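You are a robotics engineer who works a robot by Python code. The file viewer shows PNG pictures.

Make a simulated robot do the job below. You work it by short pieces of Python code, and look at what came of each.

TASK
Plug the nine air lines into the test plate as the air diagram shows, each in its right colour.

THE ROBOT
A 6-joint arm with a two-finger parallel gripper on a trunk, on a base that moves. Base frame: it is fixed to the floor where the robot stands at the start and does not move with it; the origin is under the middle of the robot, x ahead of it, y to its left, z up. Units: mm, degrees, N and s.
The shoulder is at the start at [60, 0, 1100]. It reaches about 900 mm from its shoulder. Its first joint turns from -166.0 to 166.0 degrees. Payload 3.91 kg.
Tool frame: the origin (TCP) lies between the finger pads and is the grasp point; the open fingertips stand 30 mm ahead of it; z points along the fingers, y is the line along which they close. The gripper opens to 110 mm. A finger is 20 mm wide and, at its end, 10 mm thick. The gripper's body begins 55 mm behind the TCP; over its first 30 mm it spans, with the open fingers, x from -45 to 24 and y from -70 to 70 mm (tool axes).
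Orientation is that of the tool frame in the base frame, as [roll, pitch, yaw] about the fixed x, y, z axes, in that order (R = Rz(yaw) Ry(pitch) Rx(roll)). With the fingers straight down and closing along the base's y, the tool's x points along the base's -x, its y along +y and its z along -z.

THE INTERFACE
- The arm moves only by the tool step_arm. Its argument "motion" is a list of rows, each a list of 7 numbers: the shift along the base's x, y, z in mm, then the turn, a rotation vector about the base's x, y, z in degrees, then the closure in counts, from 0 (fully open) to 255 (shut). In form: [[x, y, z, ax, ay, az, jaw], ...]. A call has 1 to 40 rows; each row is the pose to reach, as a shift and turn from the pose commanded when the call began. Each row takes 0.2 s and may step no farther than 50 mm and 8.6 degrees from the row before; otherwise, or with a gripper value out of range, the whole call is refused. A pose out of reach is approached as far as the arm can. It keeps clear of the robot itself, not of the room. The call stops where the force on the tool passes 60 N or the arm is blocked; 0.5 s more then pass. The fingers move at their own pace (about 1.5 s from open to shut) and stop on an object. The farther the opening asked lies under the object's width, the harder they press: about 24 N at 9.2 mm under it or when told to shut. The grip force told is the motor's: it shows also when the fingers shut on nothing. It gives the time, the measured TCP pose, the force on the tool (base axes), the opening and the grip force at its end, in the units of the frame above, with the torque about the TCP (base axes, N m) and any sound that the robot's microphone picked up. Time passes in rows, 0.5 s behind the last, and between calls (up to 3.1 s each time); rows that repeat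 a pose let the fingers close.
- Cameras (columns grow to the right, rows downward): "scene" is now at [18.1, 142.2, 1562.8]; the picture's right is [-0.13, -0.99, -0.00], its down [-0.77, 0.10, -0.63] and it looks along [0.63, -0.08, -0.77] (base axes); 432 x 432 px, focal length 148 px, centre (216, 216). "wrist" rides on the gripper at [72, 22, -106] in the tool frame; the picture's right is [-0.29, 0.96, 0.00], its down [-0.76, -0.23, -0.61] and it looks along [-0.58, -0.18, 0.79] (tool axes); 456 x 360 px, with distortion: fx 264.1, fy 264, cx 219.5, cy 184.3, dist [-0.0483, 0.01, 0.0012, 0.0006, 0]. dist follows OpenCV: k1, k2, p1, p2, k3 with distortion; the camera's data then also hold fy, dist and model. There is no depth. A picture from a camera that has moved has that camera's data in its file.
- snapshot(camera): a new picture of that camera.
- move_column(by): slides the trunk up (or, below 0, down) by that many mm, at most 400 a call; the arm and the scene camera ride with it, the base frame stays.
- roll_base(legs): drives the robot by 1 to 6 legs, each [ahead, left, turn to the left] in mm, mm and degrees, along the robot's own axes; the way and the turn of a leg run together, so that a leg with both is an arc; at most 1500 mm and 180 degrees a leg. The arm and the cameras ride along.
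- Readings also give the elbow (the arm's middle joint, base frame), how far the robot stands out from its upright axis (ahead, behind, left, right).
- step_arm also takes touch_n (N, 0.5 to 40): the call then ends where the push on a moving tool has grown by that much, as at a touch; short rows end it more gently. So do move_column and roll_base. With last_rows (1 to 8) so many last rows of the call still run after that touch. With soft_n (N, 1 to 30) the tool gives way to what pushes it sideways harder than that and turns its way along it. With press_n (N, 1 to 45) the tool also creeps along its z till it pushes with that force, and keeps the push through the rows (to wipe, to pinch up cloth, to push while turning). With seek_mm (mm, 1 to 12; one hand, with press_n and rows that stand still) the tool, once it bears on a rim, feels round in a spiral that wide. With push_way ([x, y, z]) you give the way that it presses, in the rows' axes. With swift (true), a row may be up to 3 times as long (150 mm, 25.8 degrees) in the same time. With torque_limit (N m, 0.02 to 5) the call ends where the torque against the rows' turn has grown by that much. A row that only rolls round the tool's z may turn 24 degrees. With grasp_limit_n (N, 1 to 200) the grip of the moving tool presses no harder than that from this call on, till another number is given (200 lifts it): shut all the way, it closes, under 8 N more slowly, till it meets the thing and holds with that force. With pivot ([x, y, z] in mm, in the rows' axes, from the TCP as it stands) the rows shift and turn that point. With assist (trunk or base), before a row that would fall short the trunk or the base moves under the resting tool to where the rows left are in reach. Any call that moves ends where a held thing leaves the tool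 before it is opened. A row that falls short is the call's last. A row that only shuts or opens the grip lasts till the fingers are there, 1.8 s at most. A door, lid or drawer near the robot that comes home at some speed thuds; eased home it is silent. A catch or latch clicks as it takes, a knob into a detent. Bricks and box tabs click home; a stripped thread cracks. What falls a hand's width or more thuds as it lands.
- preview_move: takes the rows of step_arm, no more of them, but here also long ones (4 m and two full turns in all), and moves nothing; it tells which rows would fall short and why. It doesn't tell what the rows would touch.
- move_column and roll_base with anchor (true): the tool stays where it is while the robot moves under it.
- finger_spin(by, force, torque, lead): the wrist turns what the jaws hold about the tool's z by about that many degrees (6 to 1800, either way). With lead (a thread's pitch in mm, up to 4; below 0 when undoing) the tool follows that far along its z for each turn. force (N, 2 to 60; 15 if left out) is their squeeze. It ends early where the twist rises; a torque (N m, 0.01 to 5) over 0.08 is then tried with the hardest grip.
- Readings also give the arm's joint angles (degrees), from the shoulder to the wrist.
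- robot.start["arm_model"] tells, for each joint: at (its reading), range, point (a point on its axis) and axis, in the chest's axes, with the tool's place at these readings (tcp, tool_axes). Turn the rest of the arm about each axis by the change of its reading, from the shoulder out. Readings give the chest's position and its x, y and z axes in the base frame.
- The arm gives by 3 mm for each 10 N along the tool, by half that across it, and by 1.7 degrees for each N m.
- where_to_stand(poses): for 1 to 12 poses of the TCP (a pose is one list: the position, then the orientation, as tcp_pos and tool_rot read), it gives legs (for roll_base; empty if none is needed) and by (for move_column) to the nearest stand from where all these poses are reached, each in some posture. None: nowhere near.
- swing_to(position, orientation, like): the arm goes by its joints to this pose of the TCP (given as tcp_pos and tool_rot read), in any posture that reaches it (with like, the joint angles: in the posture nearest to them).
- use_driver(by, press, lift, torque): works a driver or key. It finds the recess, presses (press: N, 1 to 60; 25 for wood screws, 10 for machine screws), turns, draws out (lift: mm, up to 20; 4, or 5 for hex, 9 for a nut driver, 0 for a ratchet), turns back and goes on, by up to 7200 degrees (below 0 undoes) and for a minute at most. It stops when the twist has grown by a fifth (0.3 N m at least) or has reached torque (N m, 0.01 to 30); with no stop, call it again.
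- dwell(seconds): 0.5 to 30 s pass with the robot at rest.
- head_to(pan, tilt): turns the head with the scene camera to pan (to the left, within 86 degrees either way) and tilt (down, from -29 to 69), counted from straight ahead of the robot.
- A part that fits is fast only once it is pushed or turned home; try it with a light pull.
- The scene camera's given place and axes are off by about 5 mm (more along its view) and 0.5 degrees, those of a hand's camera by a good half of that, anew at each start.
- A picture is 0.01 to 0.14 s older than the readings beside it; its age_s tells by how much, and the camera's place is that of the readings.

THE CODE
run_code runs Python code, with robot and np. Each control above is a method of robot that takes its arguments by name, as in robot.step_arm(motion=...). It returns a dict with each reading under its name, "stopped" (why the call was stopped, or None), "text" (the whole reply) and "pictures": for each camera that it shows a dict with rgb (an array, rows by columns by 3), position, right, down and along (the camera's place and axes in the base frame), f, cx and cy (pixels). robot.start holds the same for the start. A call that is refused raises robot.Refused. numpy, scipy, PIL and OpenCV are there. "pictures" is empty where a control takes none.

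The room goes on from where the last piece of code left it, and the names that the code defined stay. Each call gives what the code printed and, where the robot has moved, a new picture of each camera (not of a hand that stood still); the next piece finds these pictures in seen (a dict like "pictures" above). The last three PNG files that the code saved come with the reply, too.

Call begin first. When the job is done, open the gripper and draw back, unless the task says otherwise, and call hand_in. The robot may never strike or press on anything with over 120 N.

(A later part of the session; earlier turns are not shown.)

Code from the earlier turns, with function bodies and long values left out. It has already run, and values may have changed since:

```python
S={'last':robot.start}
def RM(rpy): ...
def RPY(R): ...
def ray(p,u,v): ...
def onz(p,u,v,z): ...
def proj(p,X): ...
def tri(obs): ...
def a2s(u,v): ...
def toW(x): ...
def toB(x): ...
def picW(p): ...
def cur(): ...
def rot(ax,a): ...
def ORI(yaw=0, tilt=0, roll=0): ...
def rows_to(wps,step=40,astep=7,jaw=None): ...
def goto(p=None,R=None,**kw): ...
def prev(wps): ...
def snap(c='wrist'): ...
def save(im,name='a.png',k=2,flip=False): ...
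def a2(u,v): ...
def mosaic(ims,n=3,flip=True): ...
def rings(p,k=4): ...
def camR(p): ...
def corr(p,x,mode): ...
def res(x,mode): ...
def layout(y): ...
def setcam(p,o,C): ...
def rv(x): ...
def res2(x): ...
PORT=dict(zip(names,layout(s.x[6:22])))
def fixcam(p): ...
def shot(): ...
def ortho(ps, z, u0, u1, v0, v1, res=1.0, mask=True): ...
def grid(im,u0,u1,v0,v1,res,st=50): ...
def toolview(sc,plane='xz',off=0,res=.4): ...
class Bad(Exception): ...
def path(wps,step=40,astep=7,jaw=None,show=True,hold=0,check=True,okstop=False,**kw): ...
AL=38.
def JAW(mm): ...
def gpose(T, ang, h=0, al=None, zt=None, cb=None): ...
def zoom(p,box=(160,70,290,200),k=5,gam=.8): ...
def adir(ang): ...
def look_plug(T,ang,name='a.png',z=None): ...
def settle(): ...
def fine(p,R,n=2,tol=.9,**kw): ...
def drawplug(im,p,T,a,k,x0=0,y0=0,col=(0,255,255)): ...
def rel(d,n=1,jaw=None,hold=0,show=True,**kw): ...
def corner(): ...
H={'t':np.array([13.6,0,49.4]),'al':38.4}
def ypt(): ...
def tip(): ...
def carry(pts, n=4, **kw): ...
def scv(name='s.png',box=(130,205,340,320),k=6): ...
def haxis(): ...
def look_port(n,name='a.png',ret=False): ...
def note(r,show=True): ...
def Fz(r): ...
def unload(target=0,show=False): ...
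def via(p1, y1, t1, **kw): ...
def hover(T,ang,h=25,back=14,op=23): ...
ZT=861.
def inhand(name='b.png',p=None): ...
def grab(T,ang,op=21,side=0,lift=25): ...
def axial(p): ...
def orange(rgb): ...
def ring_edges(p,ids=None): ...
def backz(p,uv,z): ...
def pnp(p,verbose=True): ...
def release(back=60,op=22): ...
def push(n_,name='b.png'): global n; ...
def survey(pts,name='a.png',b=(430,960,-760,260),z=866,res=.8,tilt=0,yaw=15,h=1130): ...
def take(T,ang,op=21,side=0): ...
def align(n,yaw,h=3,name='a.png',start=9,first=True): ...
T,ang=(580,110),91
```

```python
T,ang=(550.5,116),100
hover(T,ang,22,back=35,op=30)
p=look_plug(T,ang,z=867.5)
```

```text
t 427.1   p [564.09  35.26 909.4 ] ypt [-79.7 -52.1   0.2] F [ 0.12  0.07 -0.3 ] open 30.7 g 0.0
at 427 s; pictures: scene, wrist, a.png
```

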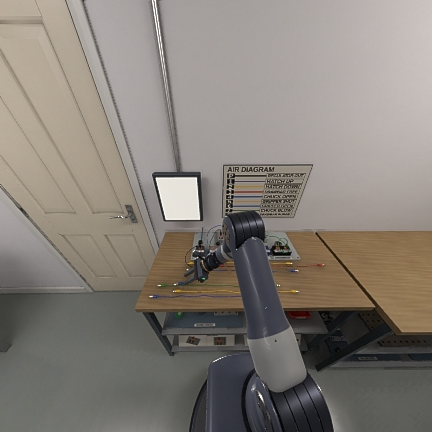

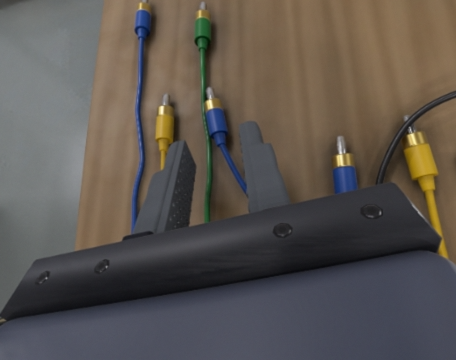

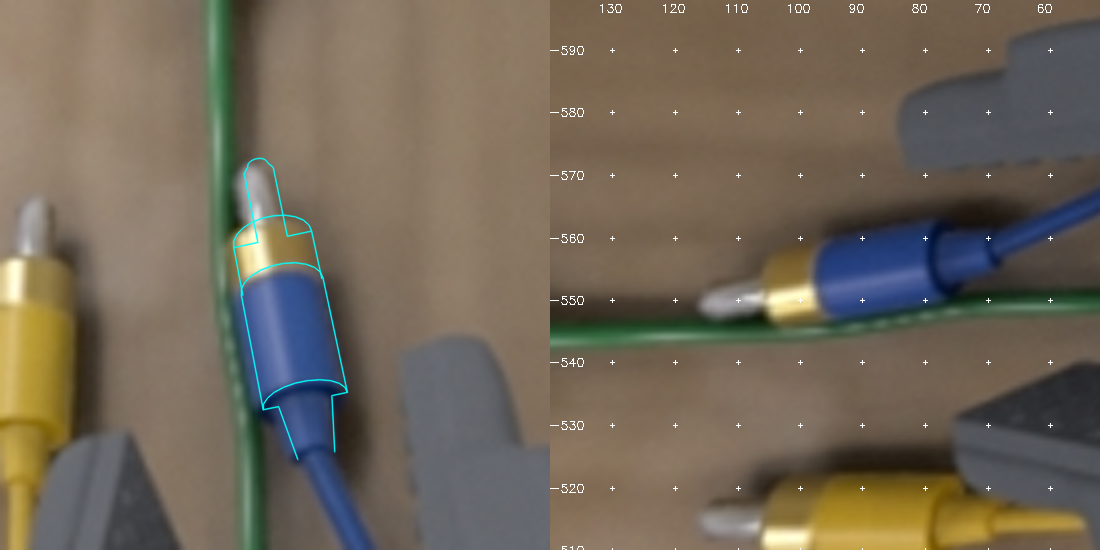

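```python
def cpose(c,ang,h):
    R=ORI(ang-180,-(90-AL)); return np.array([c[0],c[1],ZT-.6+h])-R@[-10,0,30],R
def slide_in(ang,steps):
    c,op=steps[0]
    fine(*cpose(c,ang,14),jaw=JAW(op),n=2)
    rel([0,0,-7],2,show=False,touch_n=3,hold=1)
    if not S['last']['stopped']: rel([0,0,-11],11,touch_n=3,show=False)
    cc=corner(); print('touch',cc)
    if abs(cc[2]-860.5)>1.8: raise Bad('odd touch')
    rel([0,0,1.2],1,show=False,hold=1); pc=cc[:2]
    for c,op in steps[1:]:
        d=np.array(c)-pc; pc=np.array(c,float)
        r=rel([*d,0],max(2,int(np.linalg.norm(d)/5)),jaw=JAW(op),hold=2,touch_n=6)
        if r['stopped']: break
T,ang=(549.6,115.7),100
slide_in(ang,[((573,35),12),((566,35),40),((559,70),30),((554.8,86),23)])
p=look_plug(T,ang,z=867.5)
```

```text
t 428.4   p [577.2  18.3 902.2] ypt [-80.4 -52.    0. ] F [-0.8  0.1 -0.2] open 11.7 g 0.0
touch [574.97  35.36 860.45]
t 433.5   p [568.35  18.39 887.8 ] ypt [-80.5 -52.   -0.1] F [-0.27  0.17  0.4 ] open 39.6 g 0.1
t 435.5   p [561.35  52.06 888.9 ] ypt [-80.4 -52.   -0.2] F [0.44 0.51 0.4 ] open 30.7 g 0.0
t 436.7   p [556.96  68.45 888.6 ] ypt [-80.5 -52.   -0.3] F [0.17 0.68 0.1 ] open 23.8 g 0.1
at 438 s; pictures: scene, wrist, a.png
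```

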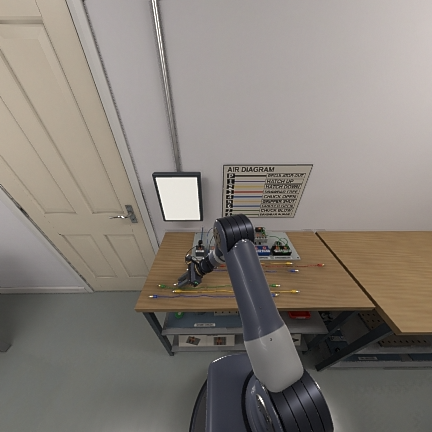

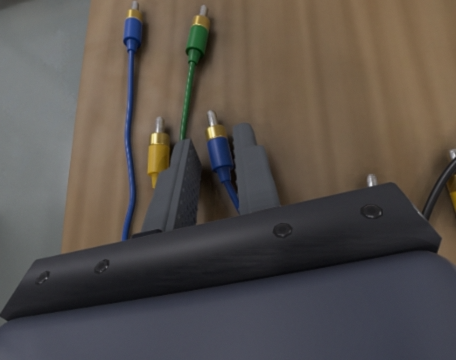

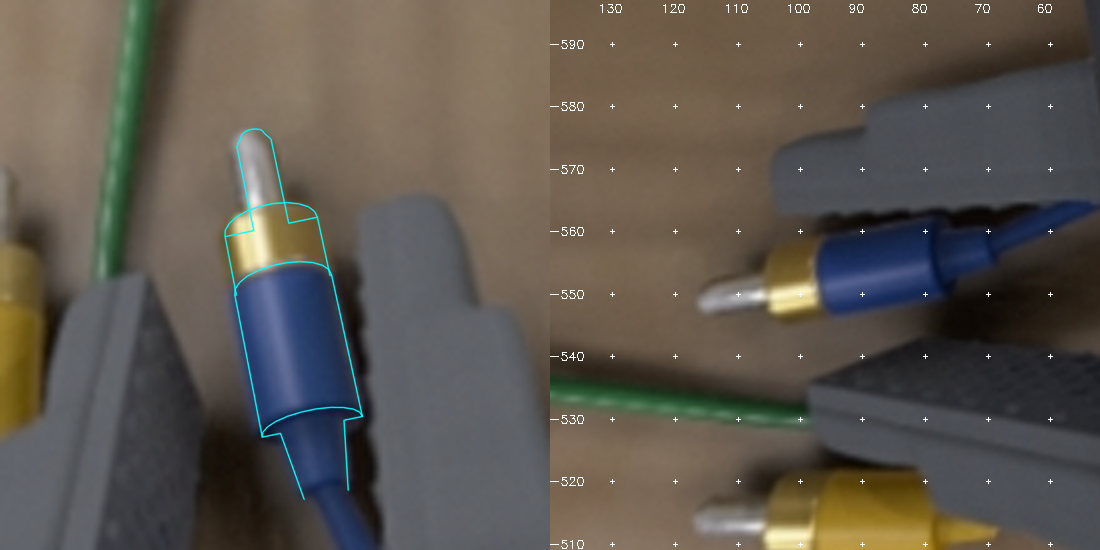

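```python
def close_on(T,lift=25):
    r=rel([0,0,-5],5,touch_n=3,show=False); c=corner(); print('touch',r['stopped'] is not None,c)
    if abs(c[2]-860.5)>1.8 or not r['stopped']: raise Bad('odd touch')
    r=rel([0,0,.4],1,jaw=255,hold=3)
    p=shot(); cz=(p['tp']+p['tR']@[-10,0,30])[2]
    t=p['tR'].T@(np.array([*T,cz+6.8])-p['tp']); t[1]=.4
    H['t']=t; H['al']=float(-np.degrees(np.arcsin(p['tR'][2,2])))
    if not 10.5<r['opening']<13: raise Bad('odd opening')
    rel([0,0,lift],3,hold=1,touch_n=6,show=False); g=shot(); axial(g); print(H); return g
g=close_on(T)
r=carry([([565,100,950],-80,-40),([620,20,1070],-50,10),([700,-130,1170],-10,38),([755,-215,1170],10,38)])
v1=shot(); sc=scv()
r=carry([([764,-215,1020],20,38)]); v2=shot()
r=carry([(PORT['UP']+[0,0,40],20,38)]); v3=shot()
save(mosaic([v1,v2,v3],3),'c.png',1)
```

```text
touch True [553.39  85.6  861.15]
t 440.8   p [558.25  69.05 886.7 ] ypt [-80.7 -51.9  -0.4] F [-0.56  0.25  0.  ] open 11.8 g 24.0
collar edge at 21.0
{'t': array([13.97,  0.4 , 49.55]), 'al': 38.09381174824181}
t 447.8   p [ 733.21 -218.26 1219.7 ] ypt [10.2 38.3 -0.4] F [ 0.34 -0.29  0.2 ] open 11.8 g 24.2
t 450.3   p [ 749.84 -224.26 1066.8 ] ypt [19.9 37.5  0.2] F [ 0.36 -0.2  -0.1 ] open 11.8 g 24.2
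t 451.5   p [ 743.45 -222.22  991.8 ] ypt [19.9 37.9 -0.1] F [ 0.41 -0.   -0.7 ] open 11.8 g 23.8
at 452 s; pictures: scene, wrist, s.png, c.png
```

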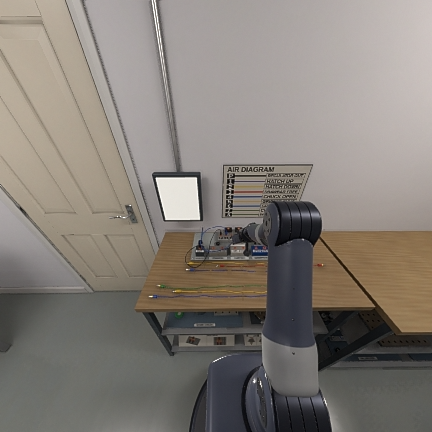

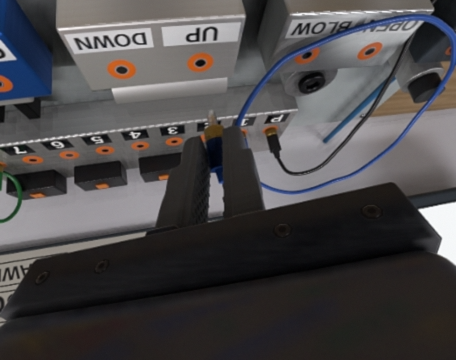

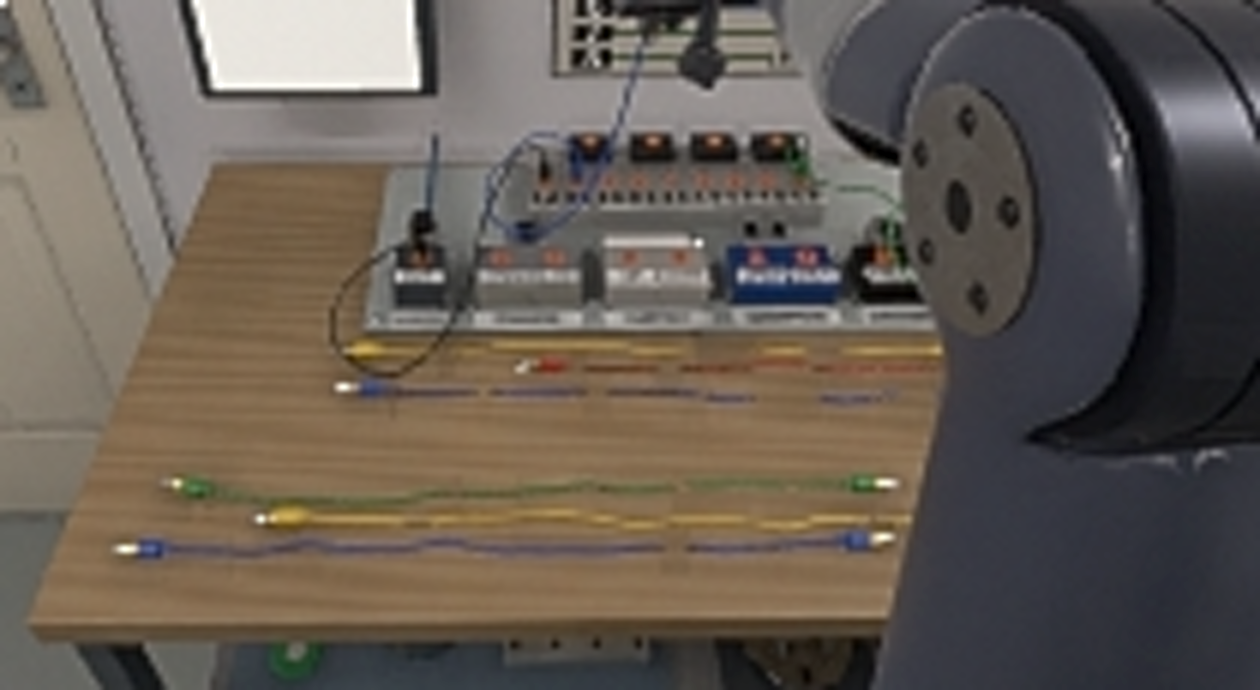

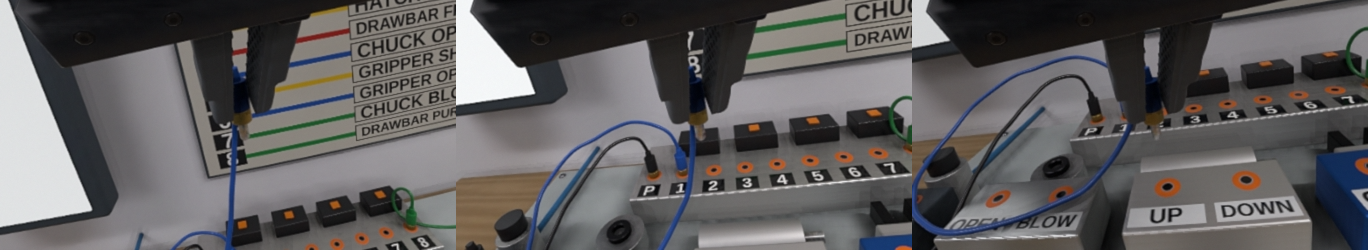

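```python
e=align('UP',20)
push('UP',None)
release()
via([660,-230,1130],15,10,show=False)
V=survey([(690,-130)],None,tilt=5); save(V[0]['rgb'][:250],'b.png',2.2,True)
```

```text
pnp [('P', 39), ('3', 28), ('4', 48), ('5', 48), ('6', 42), ('7', 47), ('COPEN', 48), ('BLOW', 48), ('UP', 48), ('DOWN', 48)] [-0.2   0.22  0.15] med res 0.29 tip-port [0.79 1.05 9.09] axis [ 0. -0. -1.]
pnp [('P', 33), ('4', 48), ('5', 48), ('6', 38), ('7', 44), ('COPEN', 48), ('BLOW', 48), ('UP', 48), ('DOWN', 48)] [0.85 0.6  0.42] med res 0.27 tip-port [-0.15 -0.08  2.21] axis [ 0.  0. -1.]
pnp [('P', 33), ('4', 48), ('5', 48), ('6', 38), ('7', 44), ('COPEN', 48), ('BLOW', 48), ('UP', 48), ('DOWN', 48)] [0.85 0.61 0.42] med res 0.27 tip-port [-0.14 -0.08  2.21] axis [ 0.  0. -1.]
   >> heard: snap
-0.6:-0(0,-0) -0.1:-0(0,-1) 0.5:1(-0,-2) 1.2:3(1,-1) 1.6:4(0,-1) 4.1:5(-0,-1) 5.6:5(-0,1) 5.6:8(-0,1) 6.9:9(-1,1) 8.0:12(-1,1) 11.9:11(-1,2) 11.8:11(-1,-0) 11.8:14(-1,-1) SNAP
pnp [('P', 33), ('2', 26), ('4', 44), ('5', 41), ('6', 40), ('7', 40), ('COPEN', 48), ('BLOW', 48), ('UP', 38), ('DOWN', 48)] [-0.3   0.47 -0.25] med res 0.32 tip-port [  0.07  -0.03 -12.75] axis [ 0.01  0.   -1.  ]
pull -6.5 depth 11.7
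t 475.3   p [ 710.3  -236.06  986.9 ] ypt [20.  38.2  0.1] F [0.29 0.34 0.3 ] open 21.9 g 0.0
at 480 s; pictures: scene, wrist, a.png, b.png
```

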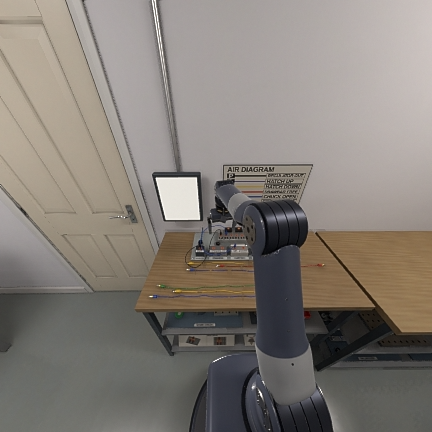

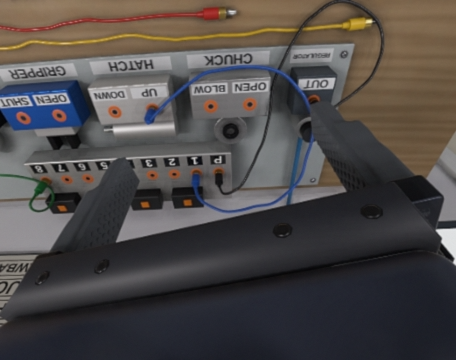

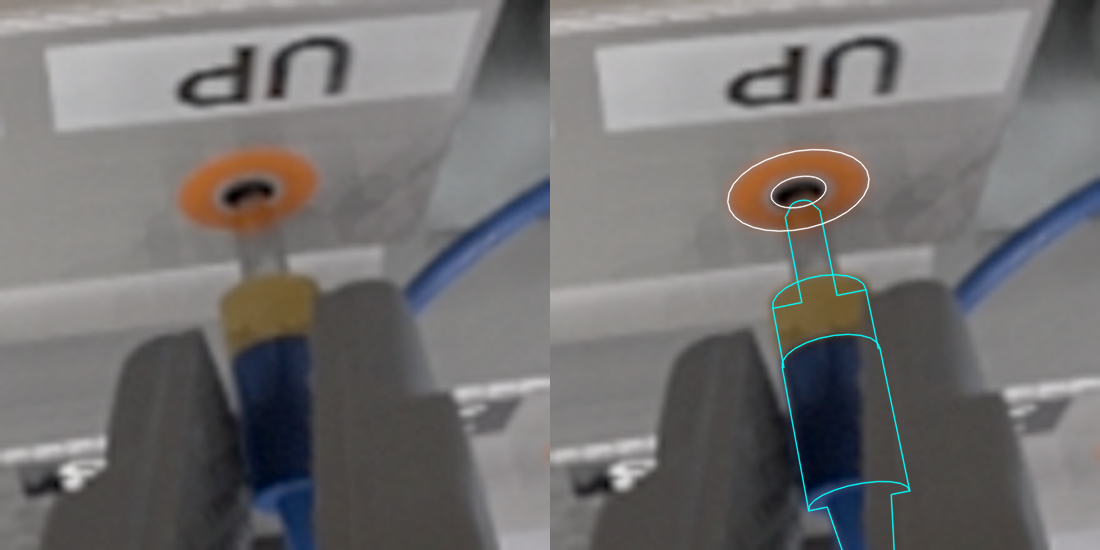

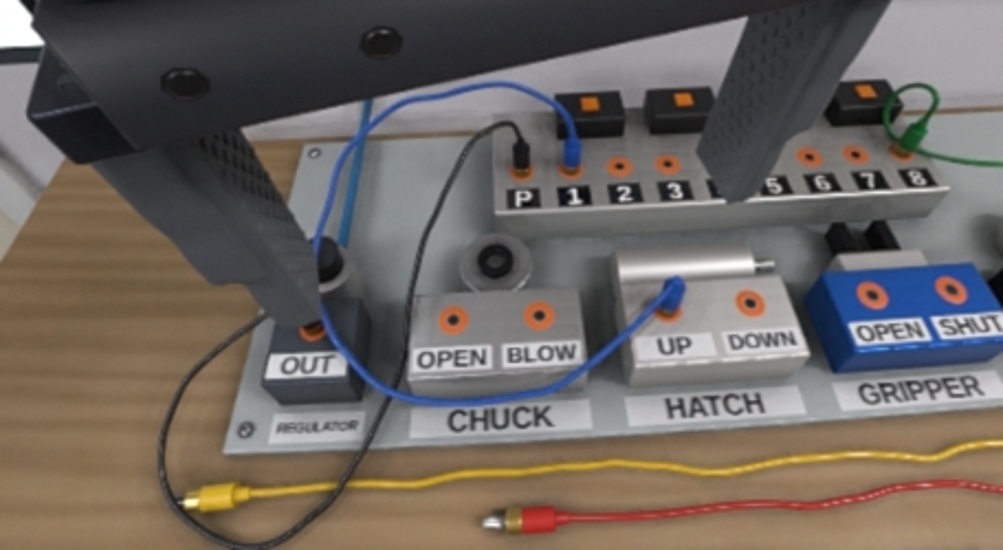

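```python
via([540,-300,1100],60,-20,show=False,jaw=JAW(23))
T,ang=(514.5,-509),-90
hover(T,ang,20)
p=look_plug(T,ang,z=867.5)
```

```text
t 486.0   p [ 513.69 -449.51  907.3 ] ypt [ 90.5 -52.2   0.4] F [ 0.48 -0.54 -0.4 ] open 23.8 g 0.1
at 486 s; pictures: scene, wrist, a.png
```

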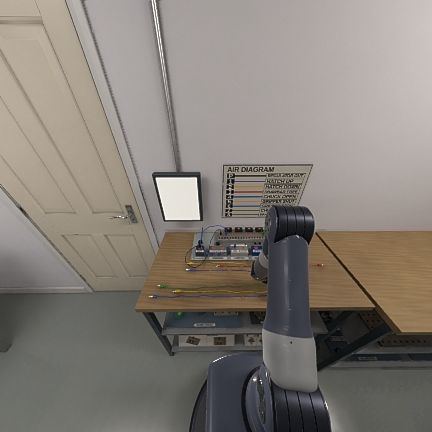

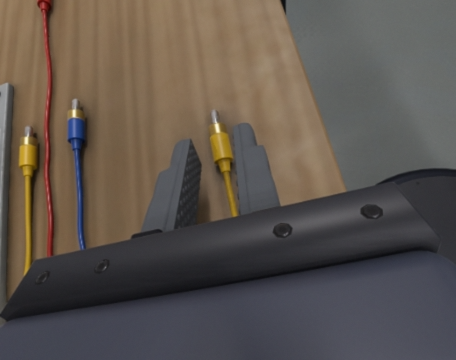

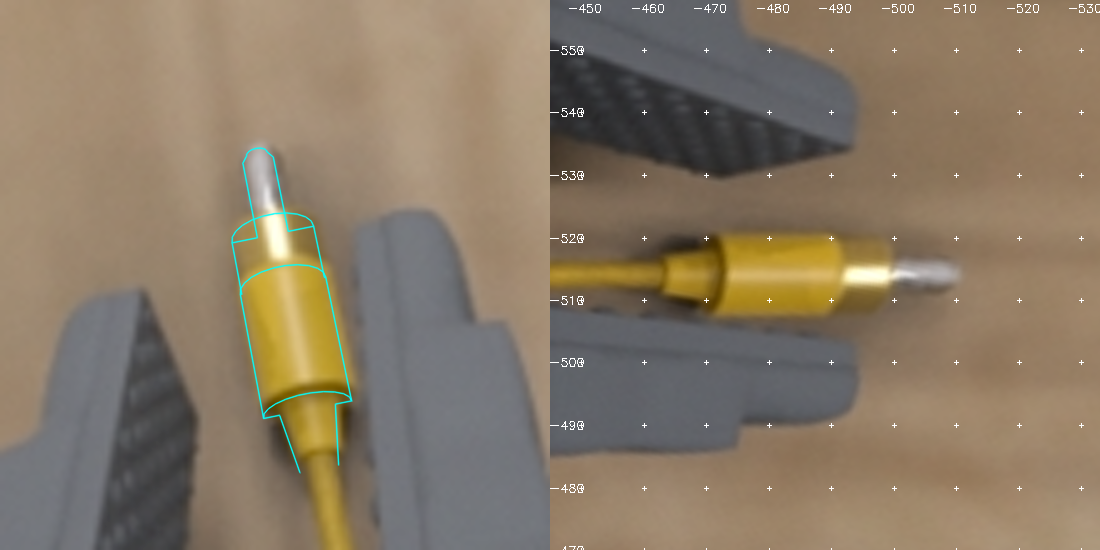

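```python
g=take((514.3,-510),-90,22)
r=carry([([520,-470,960],90,-40),([650,-370,1040],75,0),([790,-280,1030],60,38),(PORT['2']+[0,0,50],52,38)])
e=align('2',52)
```

```text
t 487.9   p [ 513.66 -461.78  899.3 ] ypt [ 90.  -51.9  -0.1] F [ 0.73 -0.39  0.4 ] open 21.5 g 0.0
touch True corner [ 513.77 -481.01  859.92]
t 492.3   p [ 514.21 -461.61  887.4 ] ypt [ 90.  -51.9   0.1] F [ 0.29  0.75 -0.5 ] open 11.4 g 24.0
H {'t': array([13.8,  0.2, 49.3]), 'al': np.float64(38.12529326296635)}
t 493.7   p [ 514.21 -462.03  912.1 ] ypt [ 90.  -51.9   0.1] F [-0.22 -0.05  0.2 ] open 11.4 g 23.9
collar edge at 21.5
{'t': array([13.49,  0.4 , 48.91]), 'al': 38.12529326296635}
t 499.3   p [ 862.49 -220.78  998.6 ] ypt [52.  38.1 -0.2] F [-0.8  0.1 -0.3] open 11.4 g 23.8
pnp [('P', 40), ('1', 43), ('2', 48), ('3', 48), ('4', 48), ('BLOW', 19)] [-0.68 -1.12 -0.35] med res 0.24 tip-port [ 2.03  0.73 10.13] axis [ 0. -0. -1.]
pnp [('P', 40), ('1', 44), ('2', 46), ('3', 48), ('4', 48), ('BLOW', 23)] [-0.44  0.1  -0.1 ] med res 0.21 tip-port [0.47 0.1  4.02] axis [ 0. -0. -1.]
at 504 s; pictures: scene, wrist, a.png
```

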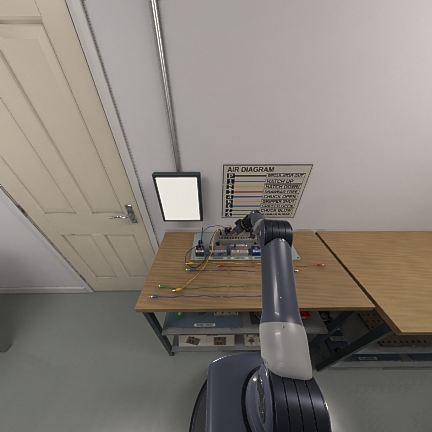

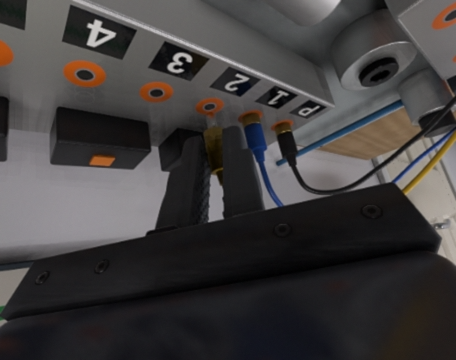

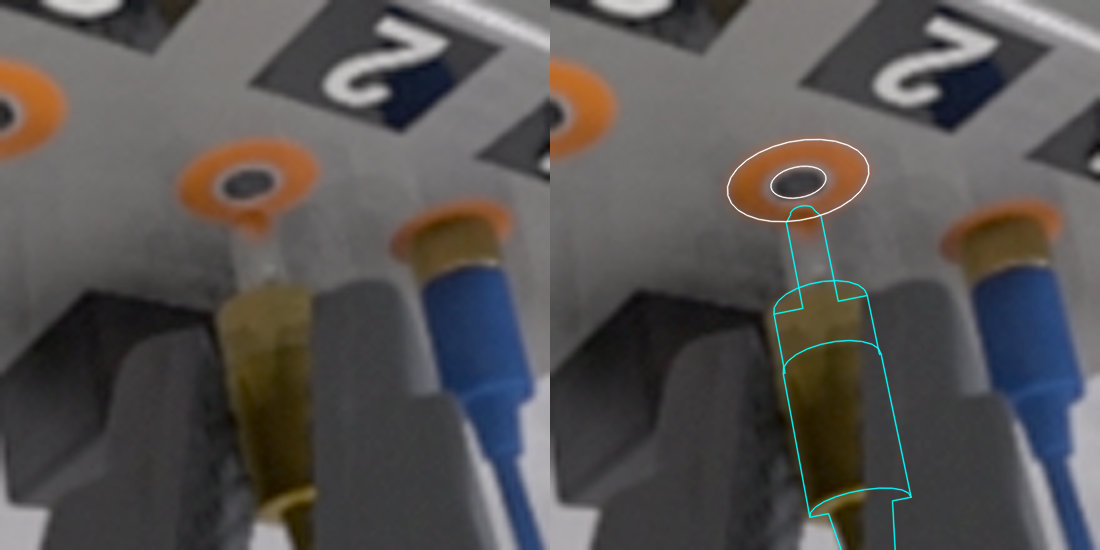

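```python
def cmp(g,name='b.png'):
    p=shot(); box=(190,100,245,190); out=[]
    for q in (g,p):
        im=zoom(q,box,7,.6); out.append(im.copy()); drawplug(im,q,q['tp']+q['tR']@H['t'],q['tR']@haxis(),7,*box[:2]); out.append(im)
    save(np.hstack([out[1],out[2],out[3]]),name,1)
cmp(g)
```

```text
at 504 s; pictures: b.png
```

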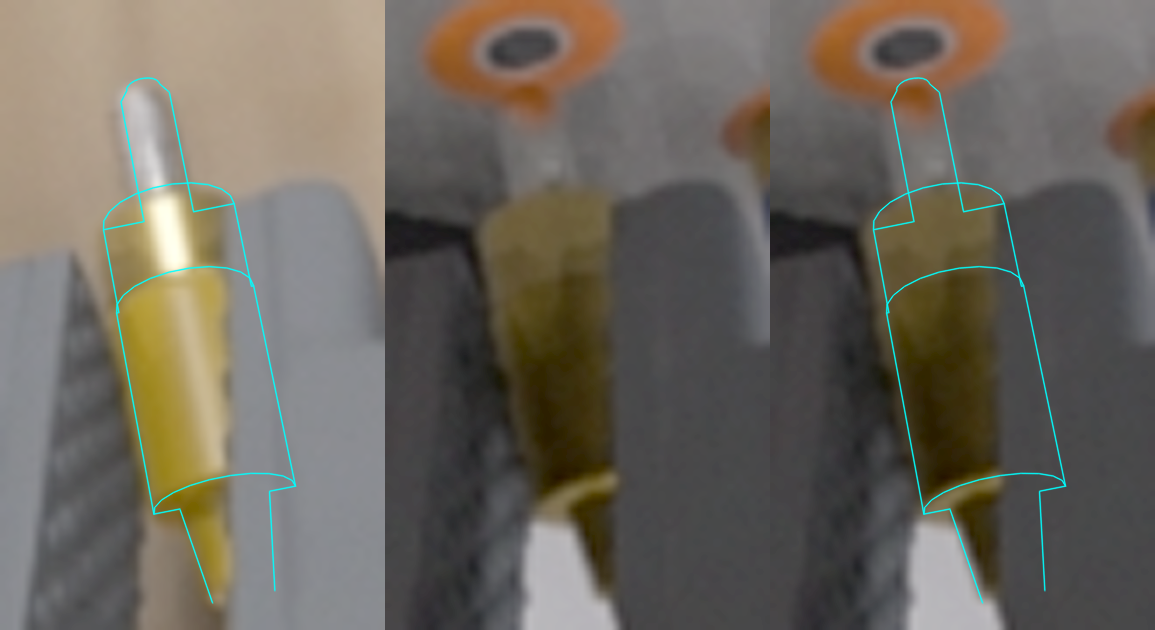

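```python
H['t'][1]=0; H['t']=H['t']-.4*haxis()
e=align('2',52,first=False,name=None)
push('2',None)
release()
r=via([720,-260,1150],0,10,show=False)
r=via([540,-30,1100],-80,-40,show=False)
T,ang=(514,116),95
hover(T,ang,25,back=45,op=40)
p=look_plug(T,ang,z=867.5)
```

```text
pnp [('P', 40), ('1', 40), ('2', 46), ('3', 48), ('4', 48), ('BLOW', 23)] [-0.47  0.11 -0.16] med res 0.22 tip-port [ 0.78 -0.13  4.46] axis [ 0. -0. -1.]
pnp [('P', 40), ('1', 41), ('2', 48), ('3', 48), ('4', 48), ('BLOW', 25)] [-0.5   0.22  0.09] med res 0.21 tip-port [ 0.25 -0.68  2.67] axis [ 0. -0. -1.]
pnp [('P', 40), ('1', 41), ('2', 48), ('3', 48), ('4', 48), ('BLOW', 24)] [-0.14  0.04 -1.03] med res 0.23 tip-port [0.21 0.63 2.73] axis [ 0. -0. -1.]
pnp [('P', 40), ('1', 42), ('2', 48), ('3', 48), ('4', 48), ('BLOW', 24)] [-0.58 -0.39 -0.18] med res 0.21 tip-port [ 0.14 -0.39  3.73] axis [ 0. -0. -1.]
pnp [('P', 40), ('1', 43), ('2', 48), ('3', 48), ('4', 48), ('BLOW', 24)] [-0.55 -0.4  -0.17] med res 0.22 tip-port [ 0.14 -0.38  3.72] axis [ 0. -0. -1.]
   >> heard: snap
-1.3:-0(0,0) -0.2:0(-1,0) 1.4:-0(0,-0) 2.8:1(-1,-0) 4.2:3(-1,-1) 5.9:4(-1,-0) 6.2:5(-1,-0) 6.7:6(-1,-0) 8.7:8(-1,0) 9.0:10(-2,0) 8.6:12(-1,1) 9.1:13(-2,0) 12.6:10(-1,0) 13.6:12(-1,1) 13.6:16(0,1) SNAP
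pnp [('P', 40), ('1', 40), ('2', 40), ('3', 48), ('4', 48)] [-0.42 -0.08  0.21] med res 0.24 tip-port [ -0.28  -0.38 -12.86] axis [ 0.01  0.01 -1.  ]
pull -2.7 depth 13.6
t 530.3   p [ 842.09 -248.6   985.5 ] ypt [51.8 38.2  0.2] F [ 0.41 -0.41  0.3 ] open 21.3 g 0.1
t 537.9   p [521.76  23.45 911.9 ] ypt [-85.4 -52.2  -0.4] F [-0.24  0.68 -0.2 ] open 40.6 g 0.0
at 538 s; pictures: scene, wrist, a.png
```

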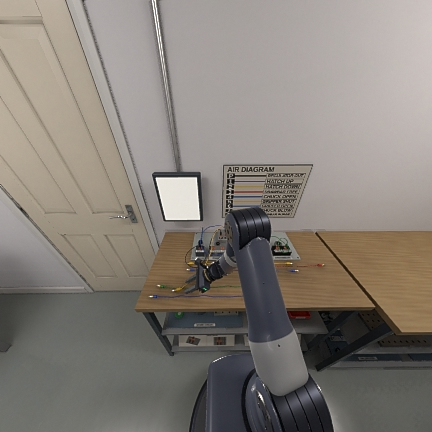

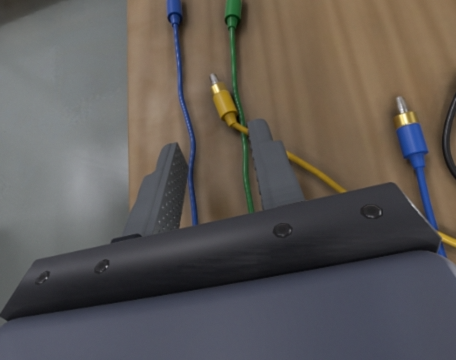

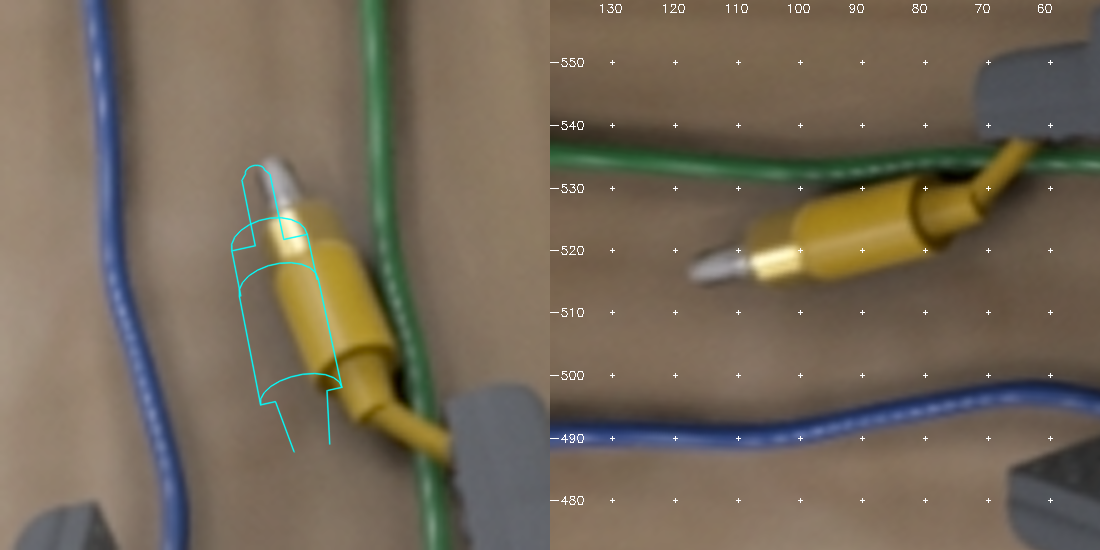

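```python
T,ang=(516.3,117.5),104
slide_in(ang,[((513,140),6),((520,140),30),((522,112),27),((523.6,88.4),22)])
p=look_plug(T,ang,z=867.5)
```

```text
t 540.2   p [516.64 122.38 901.7 ] ypt [-76.2 -52.3   0.1] F [ 0.65 -0.27  0.  ] open 7.0 g 0.1
touch [513.24 137.71 859.67]
t 545.4   p [524.57 122.32 887.7 ] ypt [-76.3 -52.2  -0. ] F [-0.92 -0.38 -1.  ] open 30.3 g 0.1
t 547.5   p [527.14  95.56 887.7 ] ypt [-76.4 -52.2  -0.1] F [ 0.56  0.17 -0.2 ] open 27.2 g 0.1
t 549.3   p [528.75  72.75 887.7 ] ypt [-76.5 -52.3  -0.1] F [-0.75 -0.12 -0.3 ] open 22.1 g 0.1
at 549 s; pictures: scene, wrist, a.png
```

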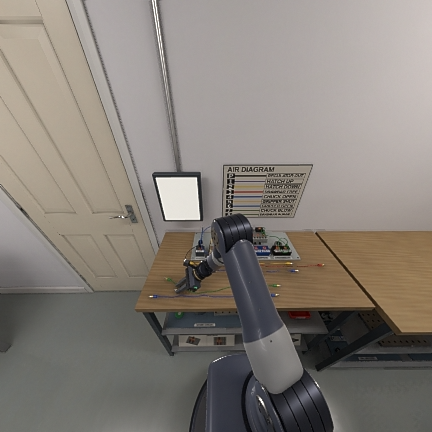

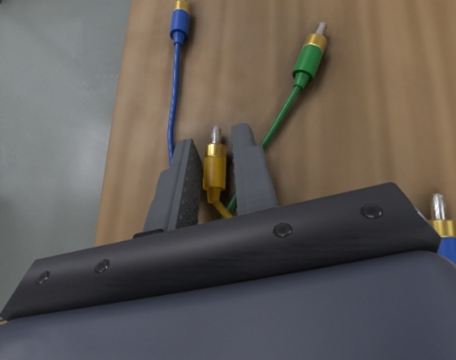

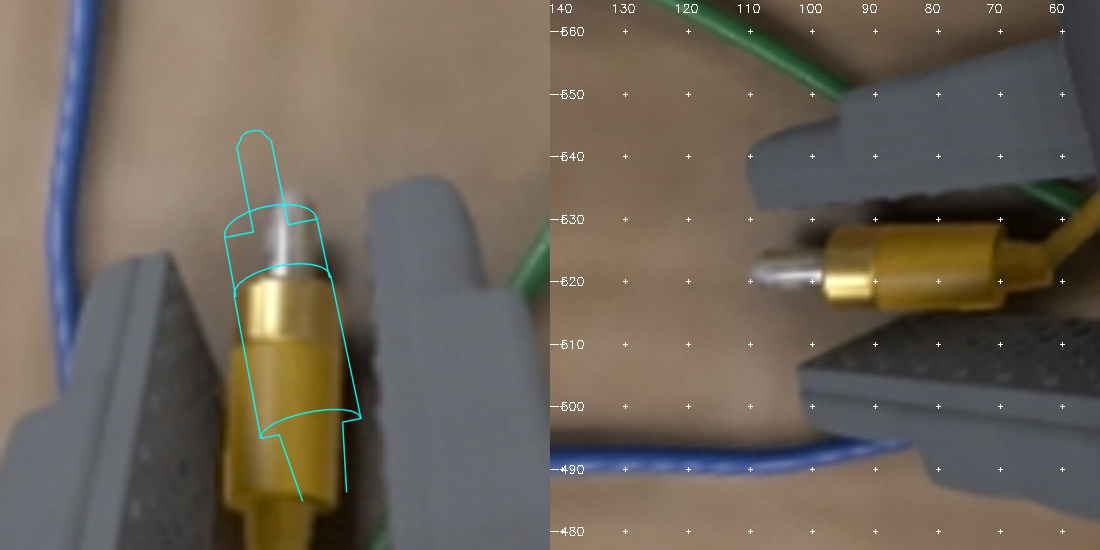

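```python
T,ang=(522,109.5),91
c=np.array(T)-30*adir(ang)[:2]; pp,R=cpose(c,ang,0); pp[2]=cur()[0][2]+.3
goto(pp,R,step=3,astep=3,hold=2,touch_n=6)
p=look_plug(T,ang,z=867.5)
```

```text
t 551.5   p [521.62  60.95 887.3 ] ypt [-88.6 -52.    0.2] F [-0.1  -0.39  2.1 ] open 22.1 g 0.4
at 552 s; pictures: scene, wrist, a.png
```

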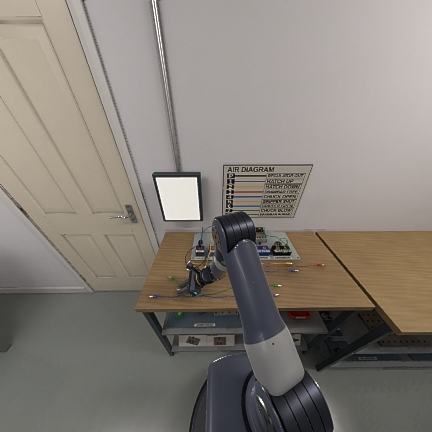

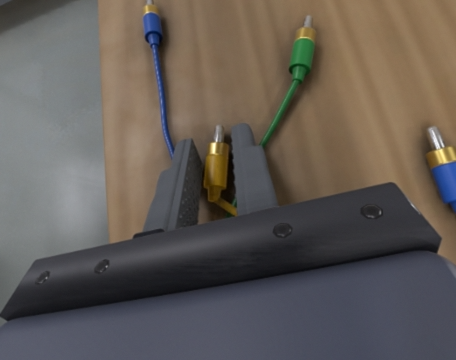

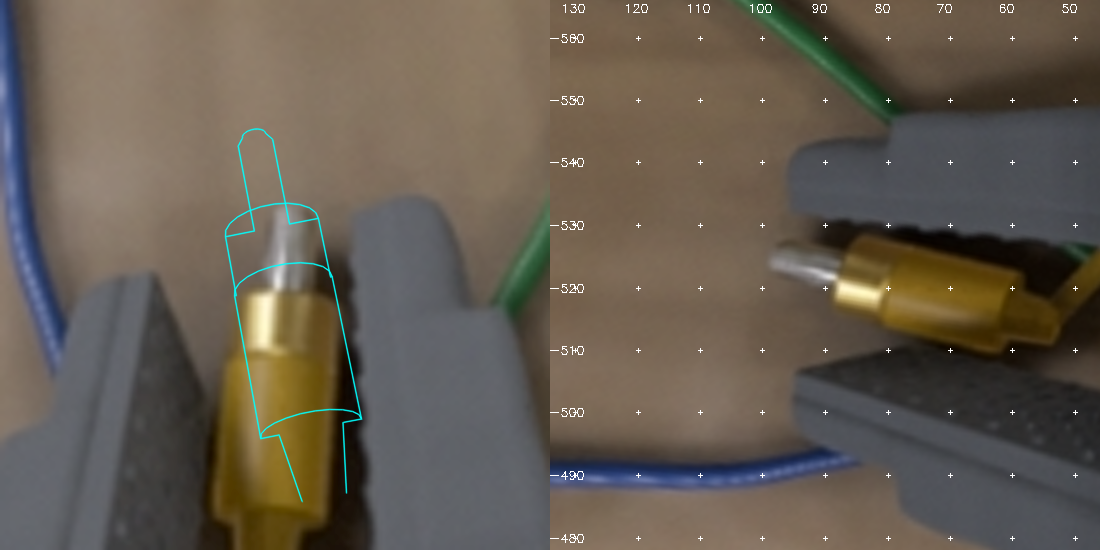

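```python
r=rel([0,0,.5],1,jaw=255,hold=3)
r=rel([0,0,30],3,hold=1,touch_n=6)
g=shot()
ang=120; c=np.array([585,45.])
pp,R=cpose(c,ang,30); goto(pp,R,step=15,hold=1)
goto(*cpose(c,ang,8),step=10,hold=1,touch_n=4)
r=rel([0,0,-12],12,touch_n=3); print(corner())
r=rel([0,0,1.2],1,jaw=JAW(21),hold=3)
T=c+19.5*adir(ang)[:2]
p=look_plug(T,ang,z=867.5)
```

```text
t 552.8   p [522.37  62.3  888.3 ] ypt [-88.7 -51.9   0.1] F [-0.53 -0.07 -0.2 ] open 11.9 g 23.8
t 554.7   p [522.56  60.61 917.5 ] ypt [-88.7 -51.9   0.1] F [-0.31  0.39 -0.2 ] open 11.9 g 24.3
t 556.2   p [594.04  30.52 917.7 ] ypt [-60.1 -52.3   0. ] F [-0.04  1.46 -0.3 ] open 11.9 g 24.3
t 557.5   p [593.84  29.33 894.8 ] ypt [-59.9 -51.6   0.3] F [ 0.82 -0.   -0.7 ] open 11.9 g 23.9
t 559.9 STOP stopped in row 9: the force on the tool changed  p [594.75  30.44 888.3 ] ypt [-60.  -51.6   0.3] F [ 1.09  0.65 -0.3 ] open 11.9 g 24.3
[586.23  45.5  861.83]
t 560.8   p [592.57  30.79 889.7 ] ypt [-59.5 -51.6   0.3] F [-0.73 -0.02 -0.3 ] open 21.2 g 0.2
at 561 s; pictures: scene, wrist, a.png
```

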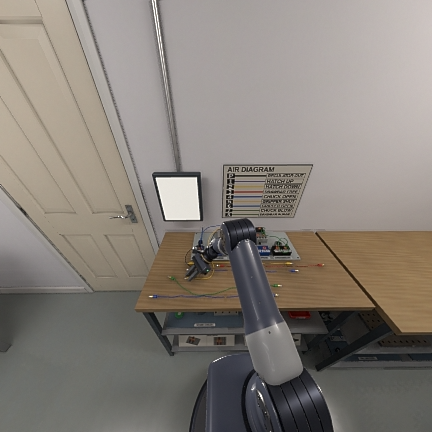

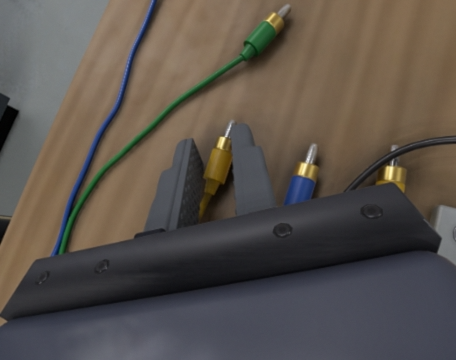

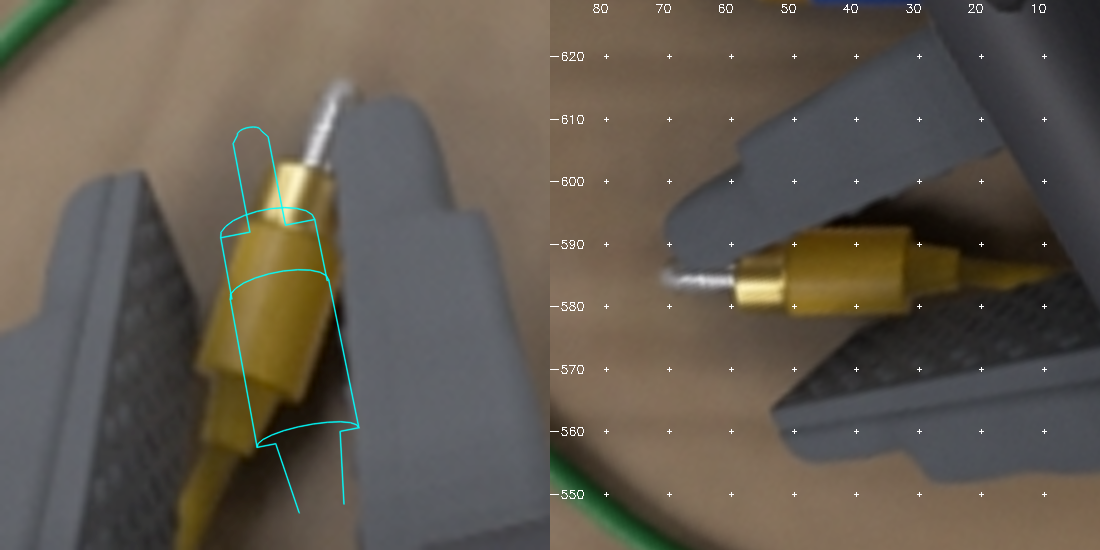

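```python
r=rel([0,0,0],1,jaw=JAW(36),hold=1,show=False)
r=rel([0,0,25],3,hold=1,show=False)
T,ang=(584.5,71),90
hover(T,ang,22,back=20,op=30)
p=look_plug(T,ang,z=867.5)
```

```text
t 565.5   p [584.41   2.01 907.2 ] ypt [-90.1 -51.8  -0.2] F [1.09 0.24 0.7 ] open 30.0 g 0.0
at 565 s; pictures: scene, wrist, a.png
```

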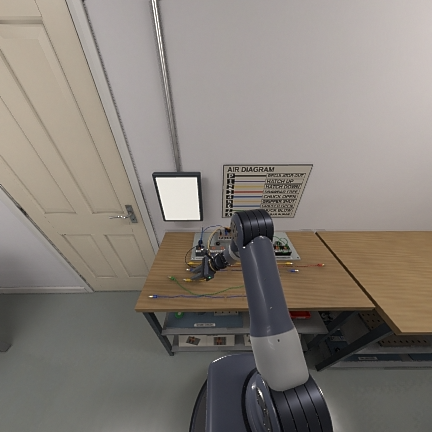

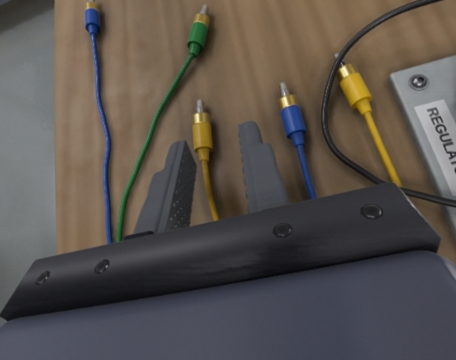

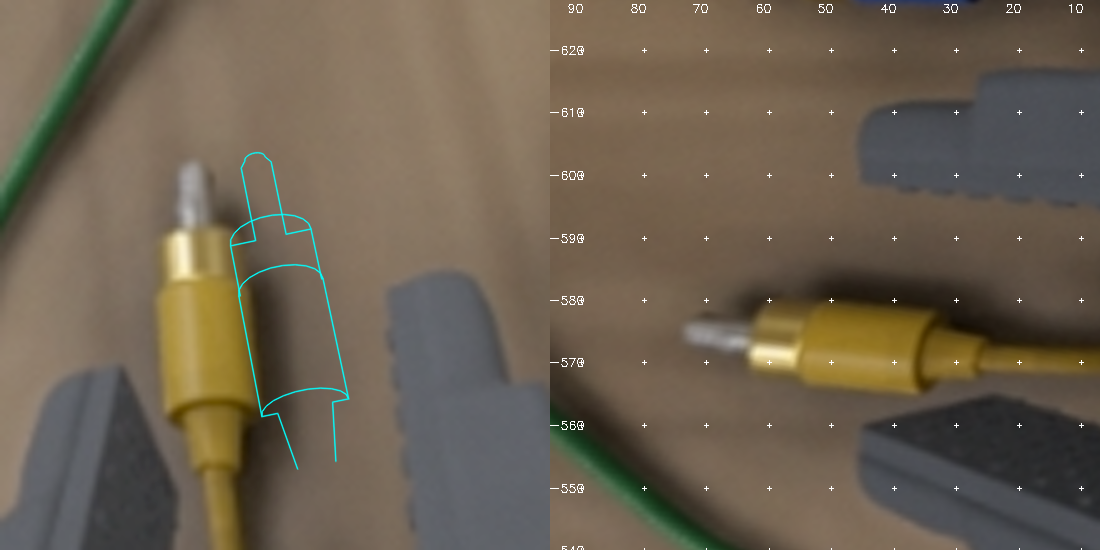

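```python
g=take((575,73),85,22)
r=carry([([585,60,960],-90,-40),([630,-20,1080],-55,10),([710,-170,1190],-10,38),([770,-267,1190],10,38)])
r=carry([([770,-275,1020],20,38)]); v2=shot()
r=carry([(PORT['DOWN']+[0,0,40],20,38)]); v3=shot()
save(mosaic([v2,v3],2),'c.png',1.2)
e=align('DOWN',20)
```

```text
t 567.1   p [571.32  25.16 899.  ] ypt [-94.3 -51.9   0.4] F [0.03 0.51 0.5 ] open 22.3 g 0.0
touch True corner [572.89  43.87 860.22]
t 571.2   p [569.96  25.1  886.2 ] ypt [-94.4 -51.9   0.2] F [-0.27 -0.24  0.6 ] open 11.6 g 23.5
H {'t': array([14.15,  0.2 , 49.79]), 'al': np.float64(38.08694663409194)}
t 572.6   p [570.59  25.56 912.9 ] ypt [-94.4 -51.9   0.3] F [-0.19  0.46 -0.1 ] open 11.6 g 24.3
collar edge at 20.5
{'t': array([14.46,  0.4 , 50.18]), 'al': 38.08694663409194}
t 578.6   p [ 751.75 -273.04 1238.6 ] ypt [ 9.7 37.8 -0.1] F [ 0.61 -0.05  0.6 ] open 11.6 g 23.6
t 580.9   p [ 751.72 -280.05 1065.6 ] ypt [20.  37.9  0.1] F [-0.17 -0.68  0.3 ] open 11.6 g 24.2
t 582.3   p [ 745.36 -275.03  995.1 ] ypt [20.1 37.7  0. ] F [ 0.54  0.48 -0.4 ] open 11.6 g 23.5
pnp [('P', 33), ('1', 37), ('2', 28), ('5', 48), ('6', 48), ('7', 48), ('8', 38), ('COPEN', 31), ('BLOW', 48), ('UP', 46), ('DOWN', 48), ('GOPEN', 48)] [0.46 0.53 0.19] med res 0.31 tip-port [1.16 0.12 8.92] axis [ 0. -0. -1.]
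pnp [('P', 35), ('1', 39), ('2', 36), ('5', 48), ('6', 47), ('7', 48), ('8', 39), ('COPEN', 30), ('BLOW', 48), ('UP', 45), ('DOWN', 48), ('GOPEN', 48)] [-0.33  0.09 -0.13] med res 0.35 tip-port [-0.1   0.11  2.67] axis [ 0. -0. -1.]
at 586 s; pictures: scene, wrist, c.png, a.png
```

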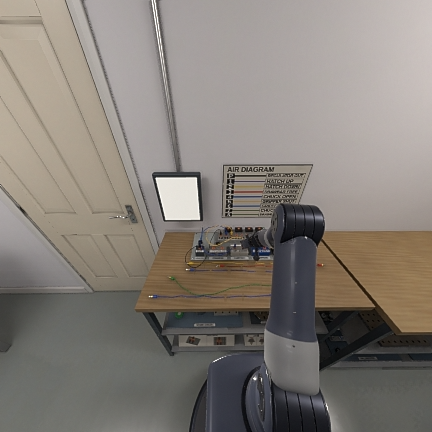

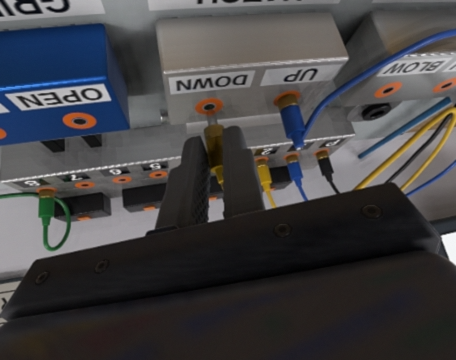

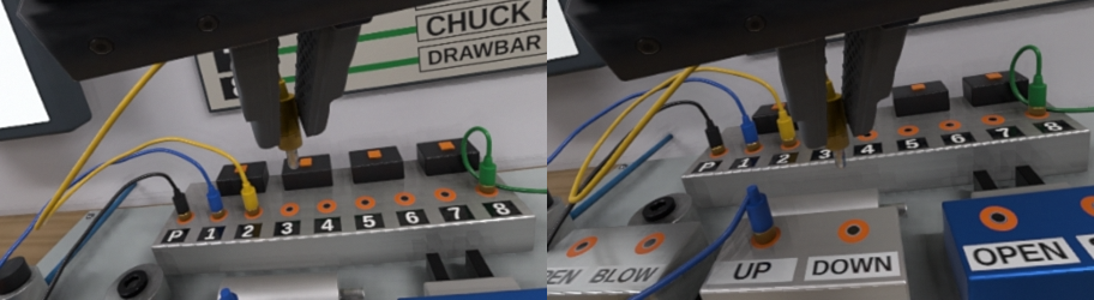

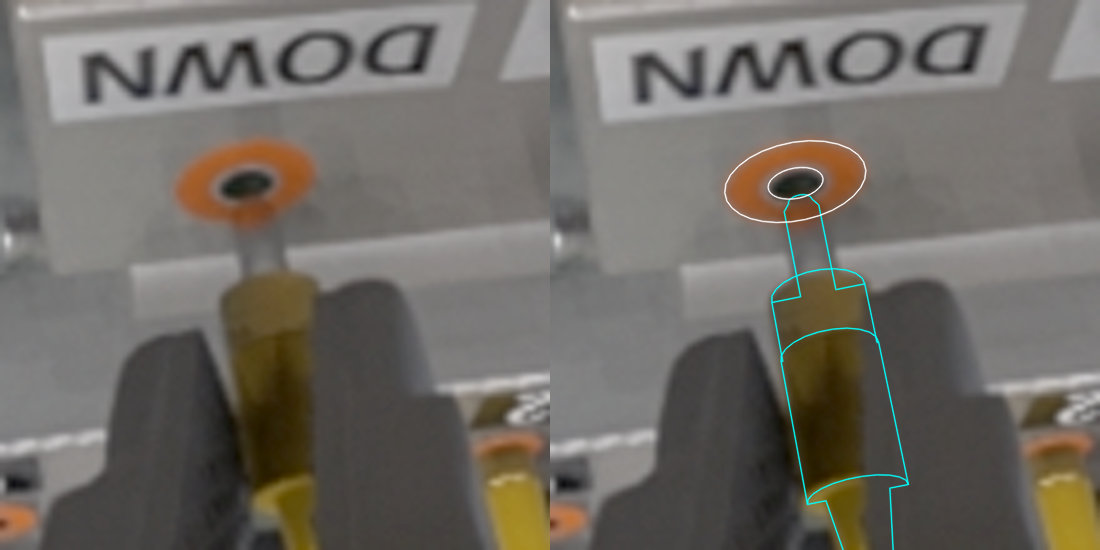

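```python
push('DOWN',None)
release()
via([660,-280,1150],15,10,show=False)
V=survey([(690,-150),(690,-450),(520,-450),(520,20)],'a.png',tilt=0,h=1150); save(V[0]['rgb'][:250],'b.png',2.2,True)
```

```text
pnp [('P', 35), ('1', 40), ('2', 34), ('5', 48), ('6', 48), ('7', 48), ('8', 39), ('COPEN', 30), ('BLOW', 48), ('UP', 45), ('DOWN', 48), ('GOPEN', 48)] [-0.3   0.08 -0.1 ] med res 0.35 tip-port [-0.1   0.11  2.66] axis [ 0. -0. -1.]
   >> heard: snap
-1.9:-0(-0,-0) -0.3:0(-0,0) 2.0:1(1,0) 3.4:2(0,-1) 3.6:5(0,-0) 5.1:3(0,-0) 5.9:5(-0,0) 7.8:7(-0,-0) 8.1:10(-1,-0) 9.5:12(-1,1) 11.3:12(-1,0) 12.5:10(-1,1) 12.5:11(-1,-0) 12.5:16(-1,0) SNAP
pnp [('P', 34), ('1', 39), ('2', 36), ('5', 40), ('6', 39), ('7', 40), ('8', 34), ('COPEN', 23), ('BLOW', 48), ('UP', 37), ('DOWN', 34), ('GOPEN', 48)] [-0.76  0.1  -0.82] med res 0.33 tip-port [  0.01  -0.09 -13.25] axis [ 0.02  0.   -1.  ]
pull -6.1 depth 13.2
t 606.9   p [ 707.39 -288.36  986.7 ] ypt [20.1 38.2  0.1] F [-0.36  0.2   1.1 ] open 22.0 g 0.0
at 619 s; pictures: scene, wrist, a.png, b.png
```

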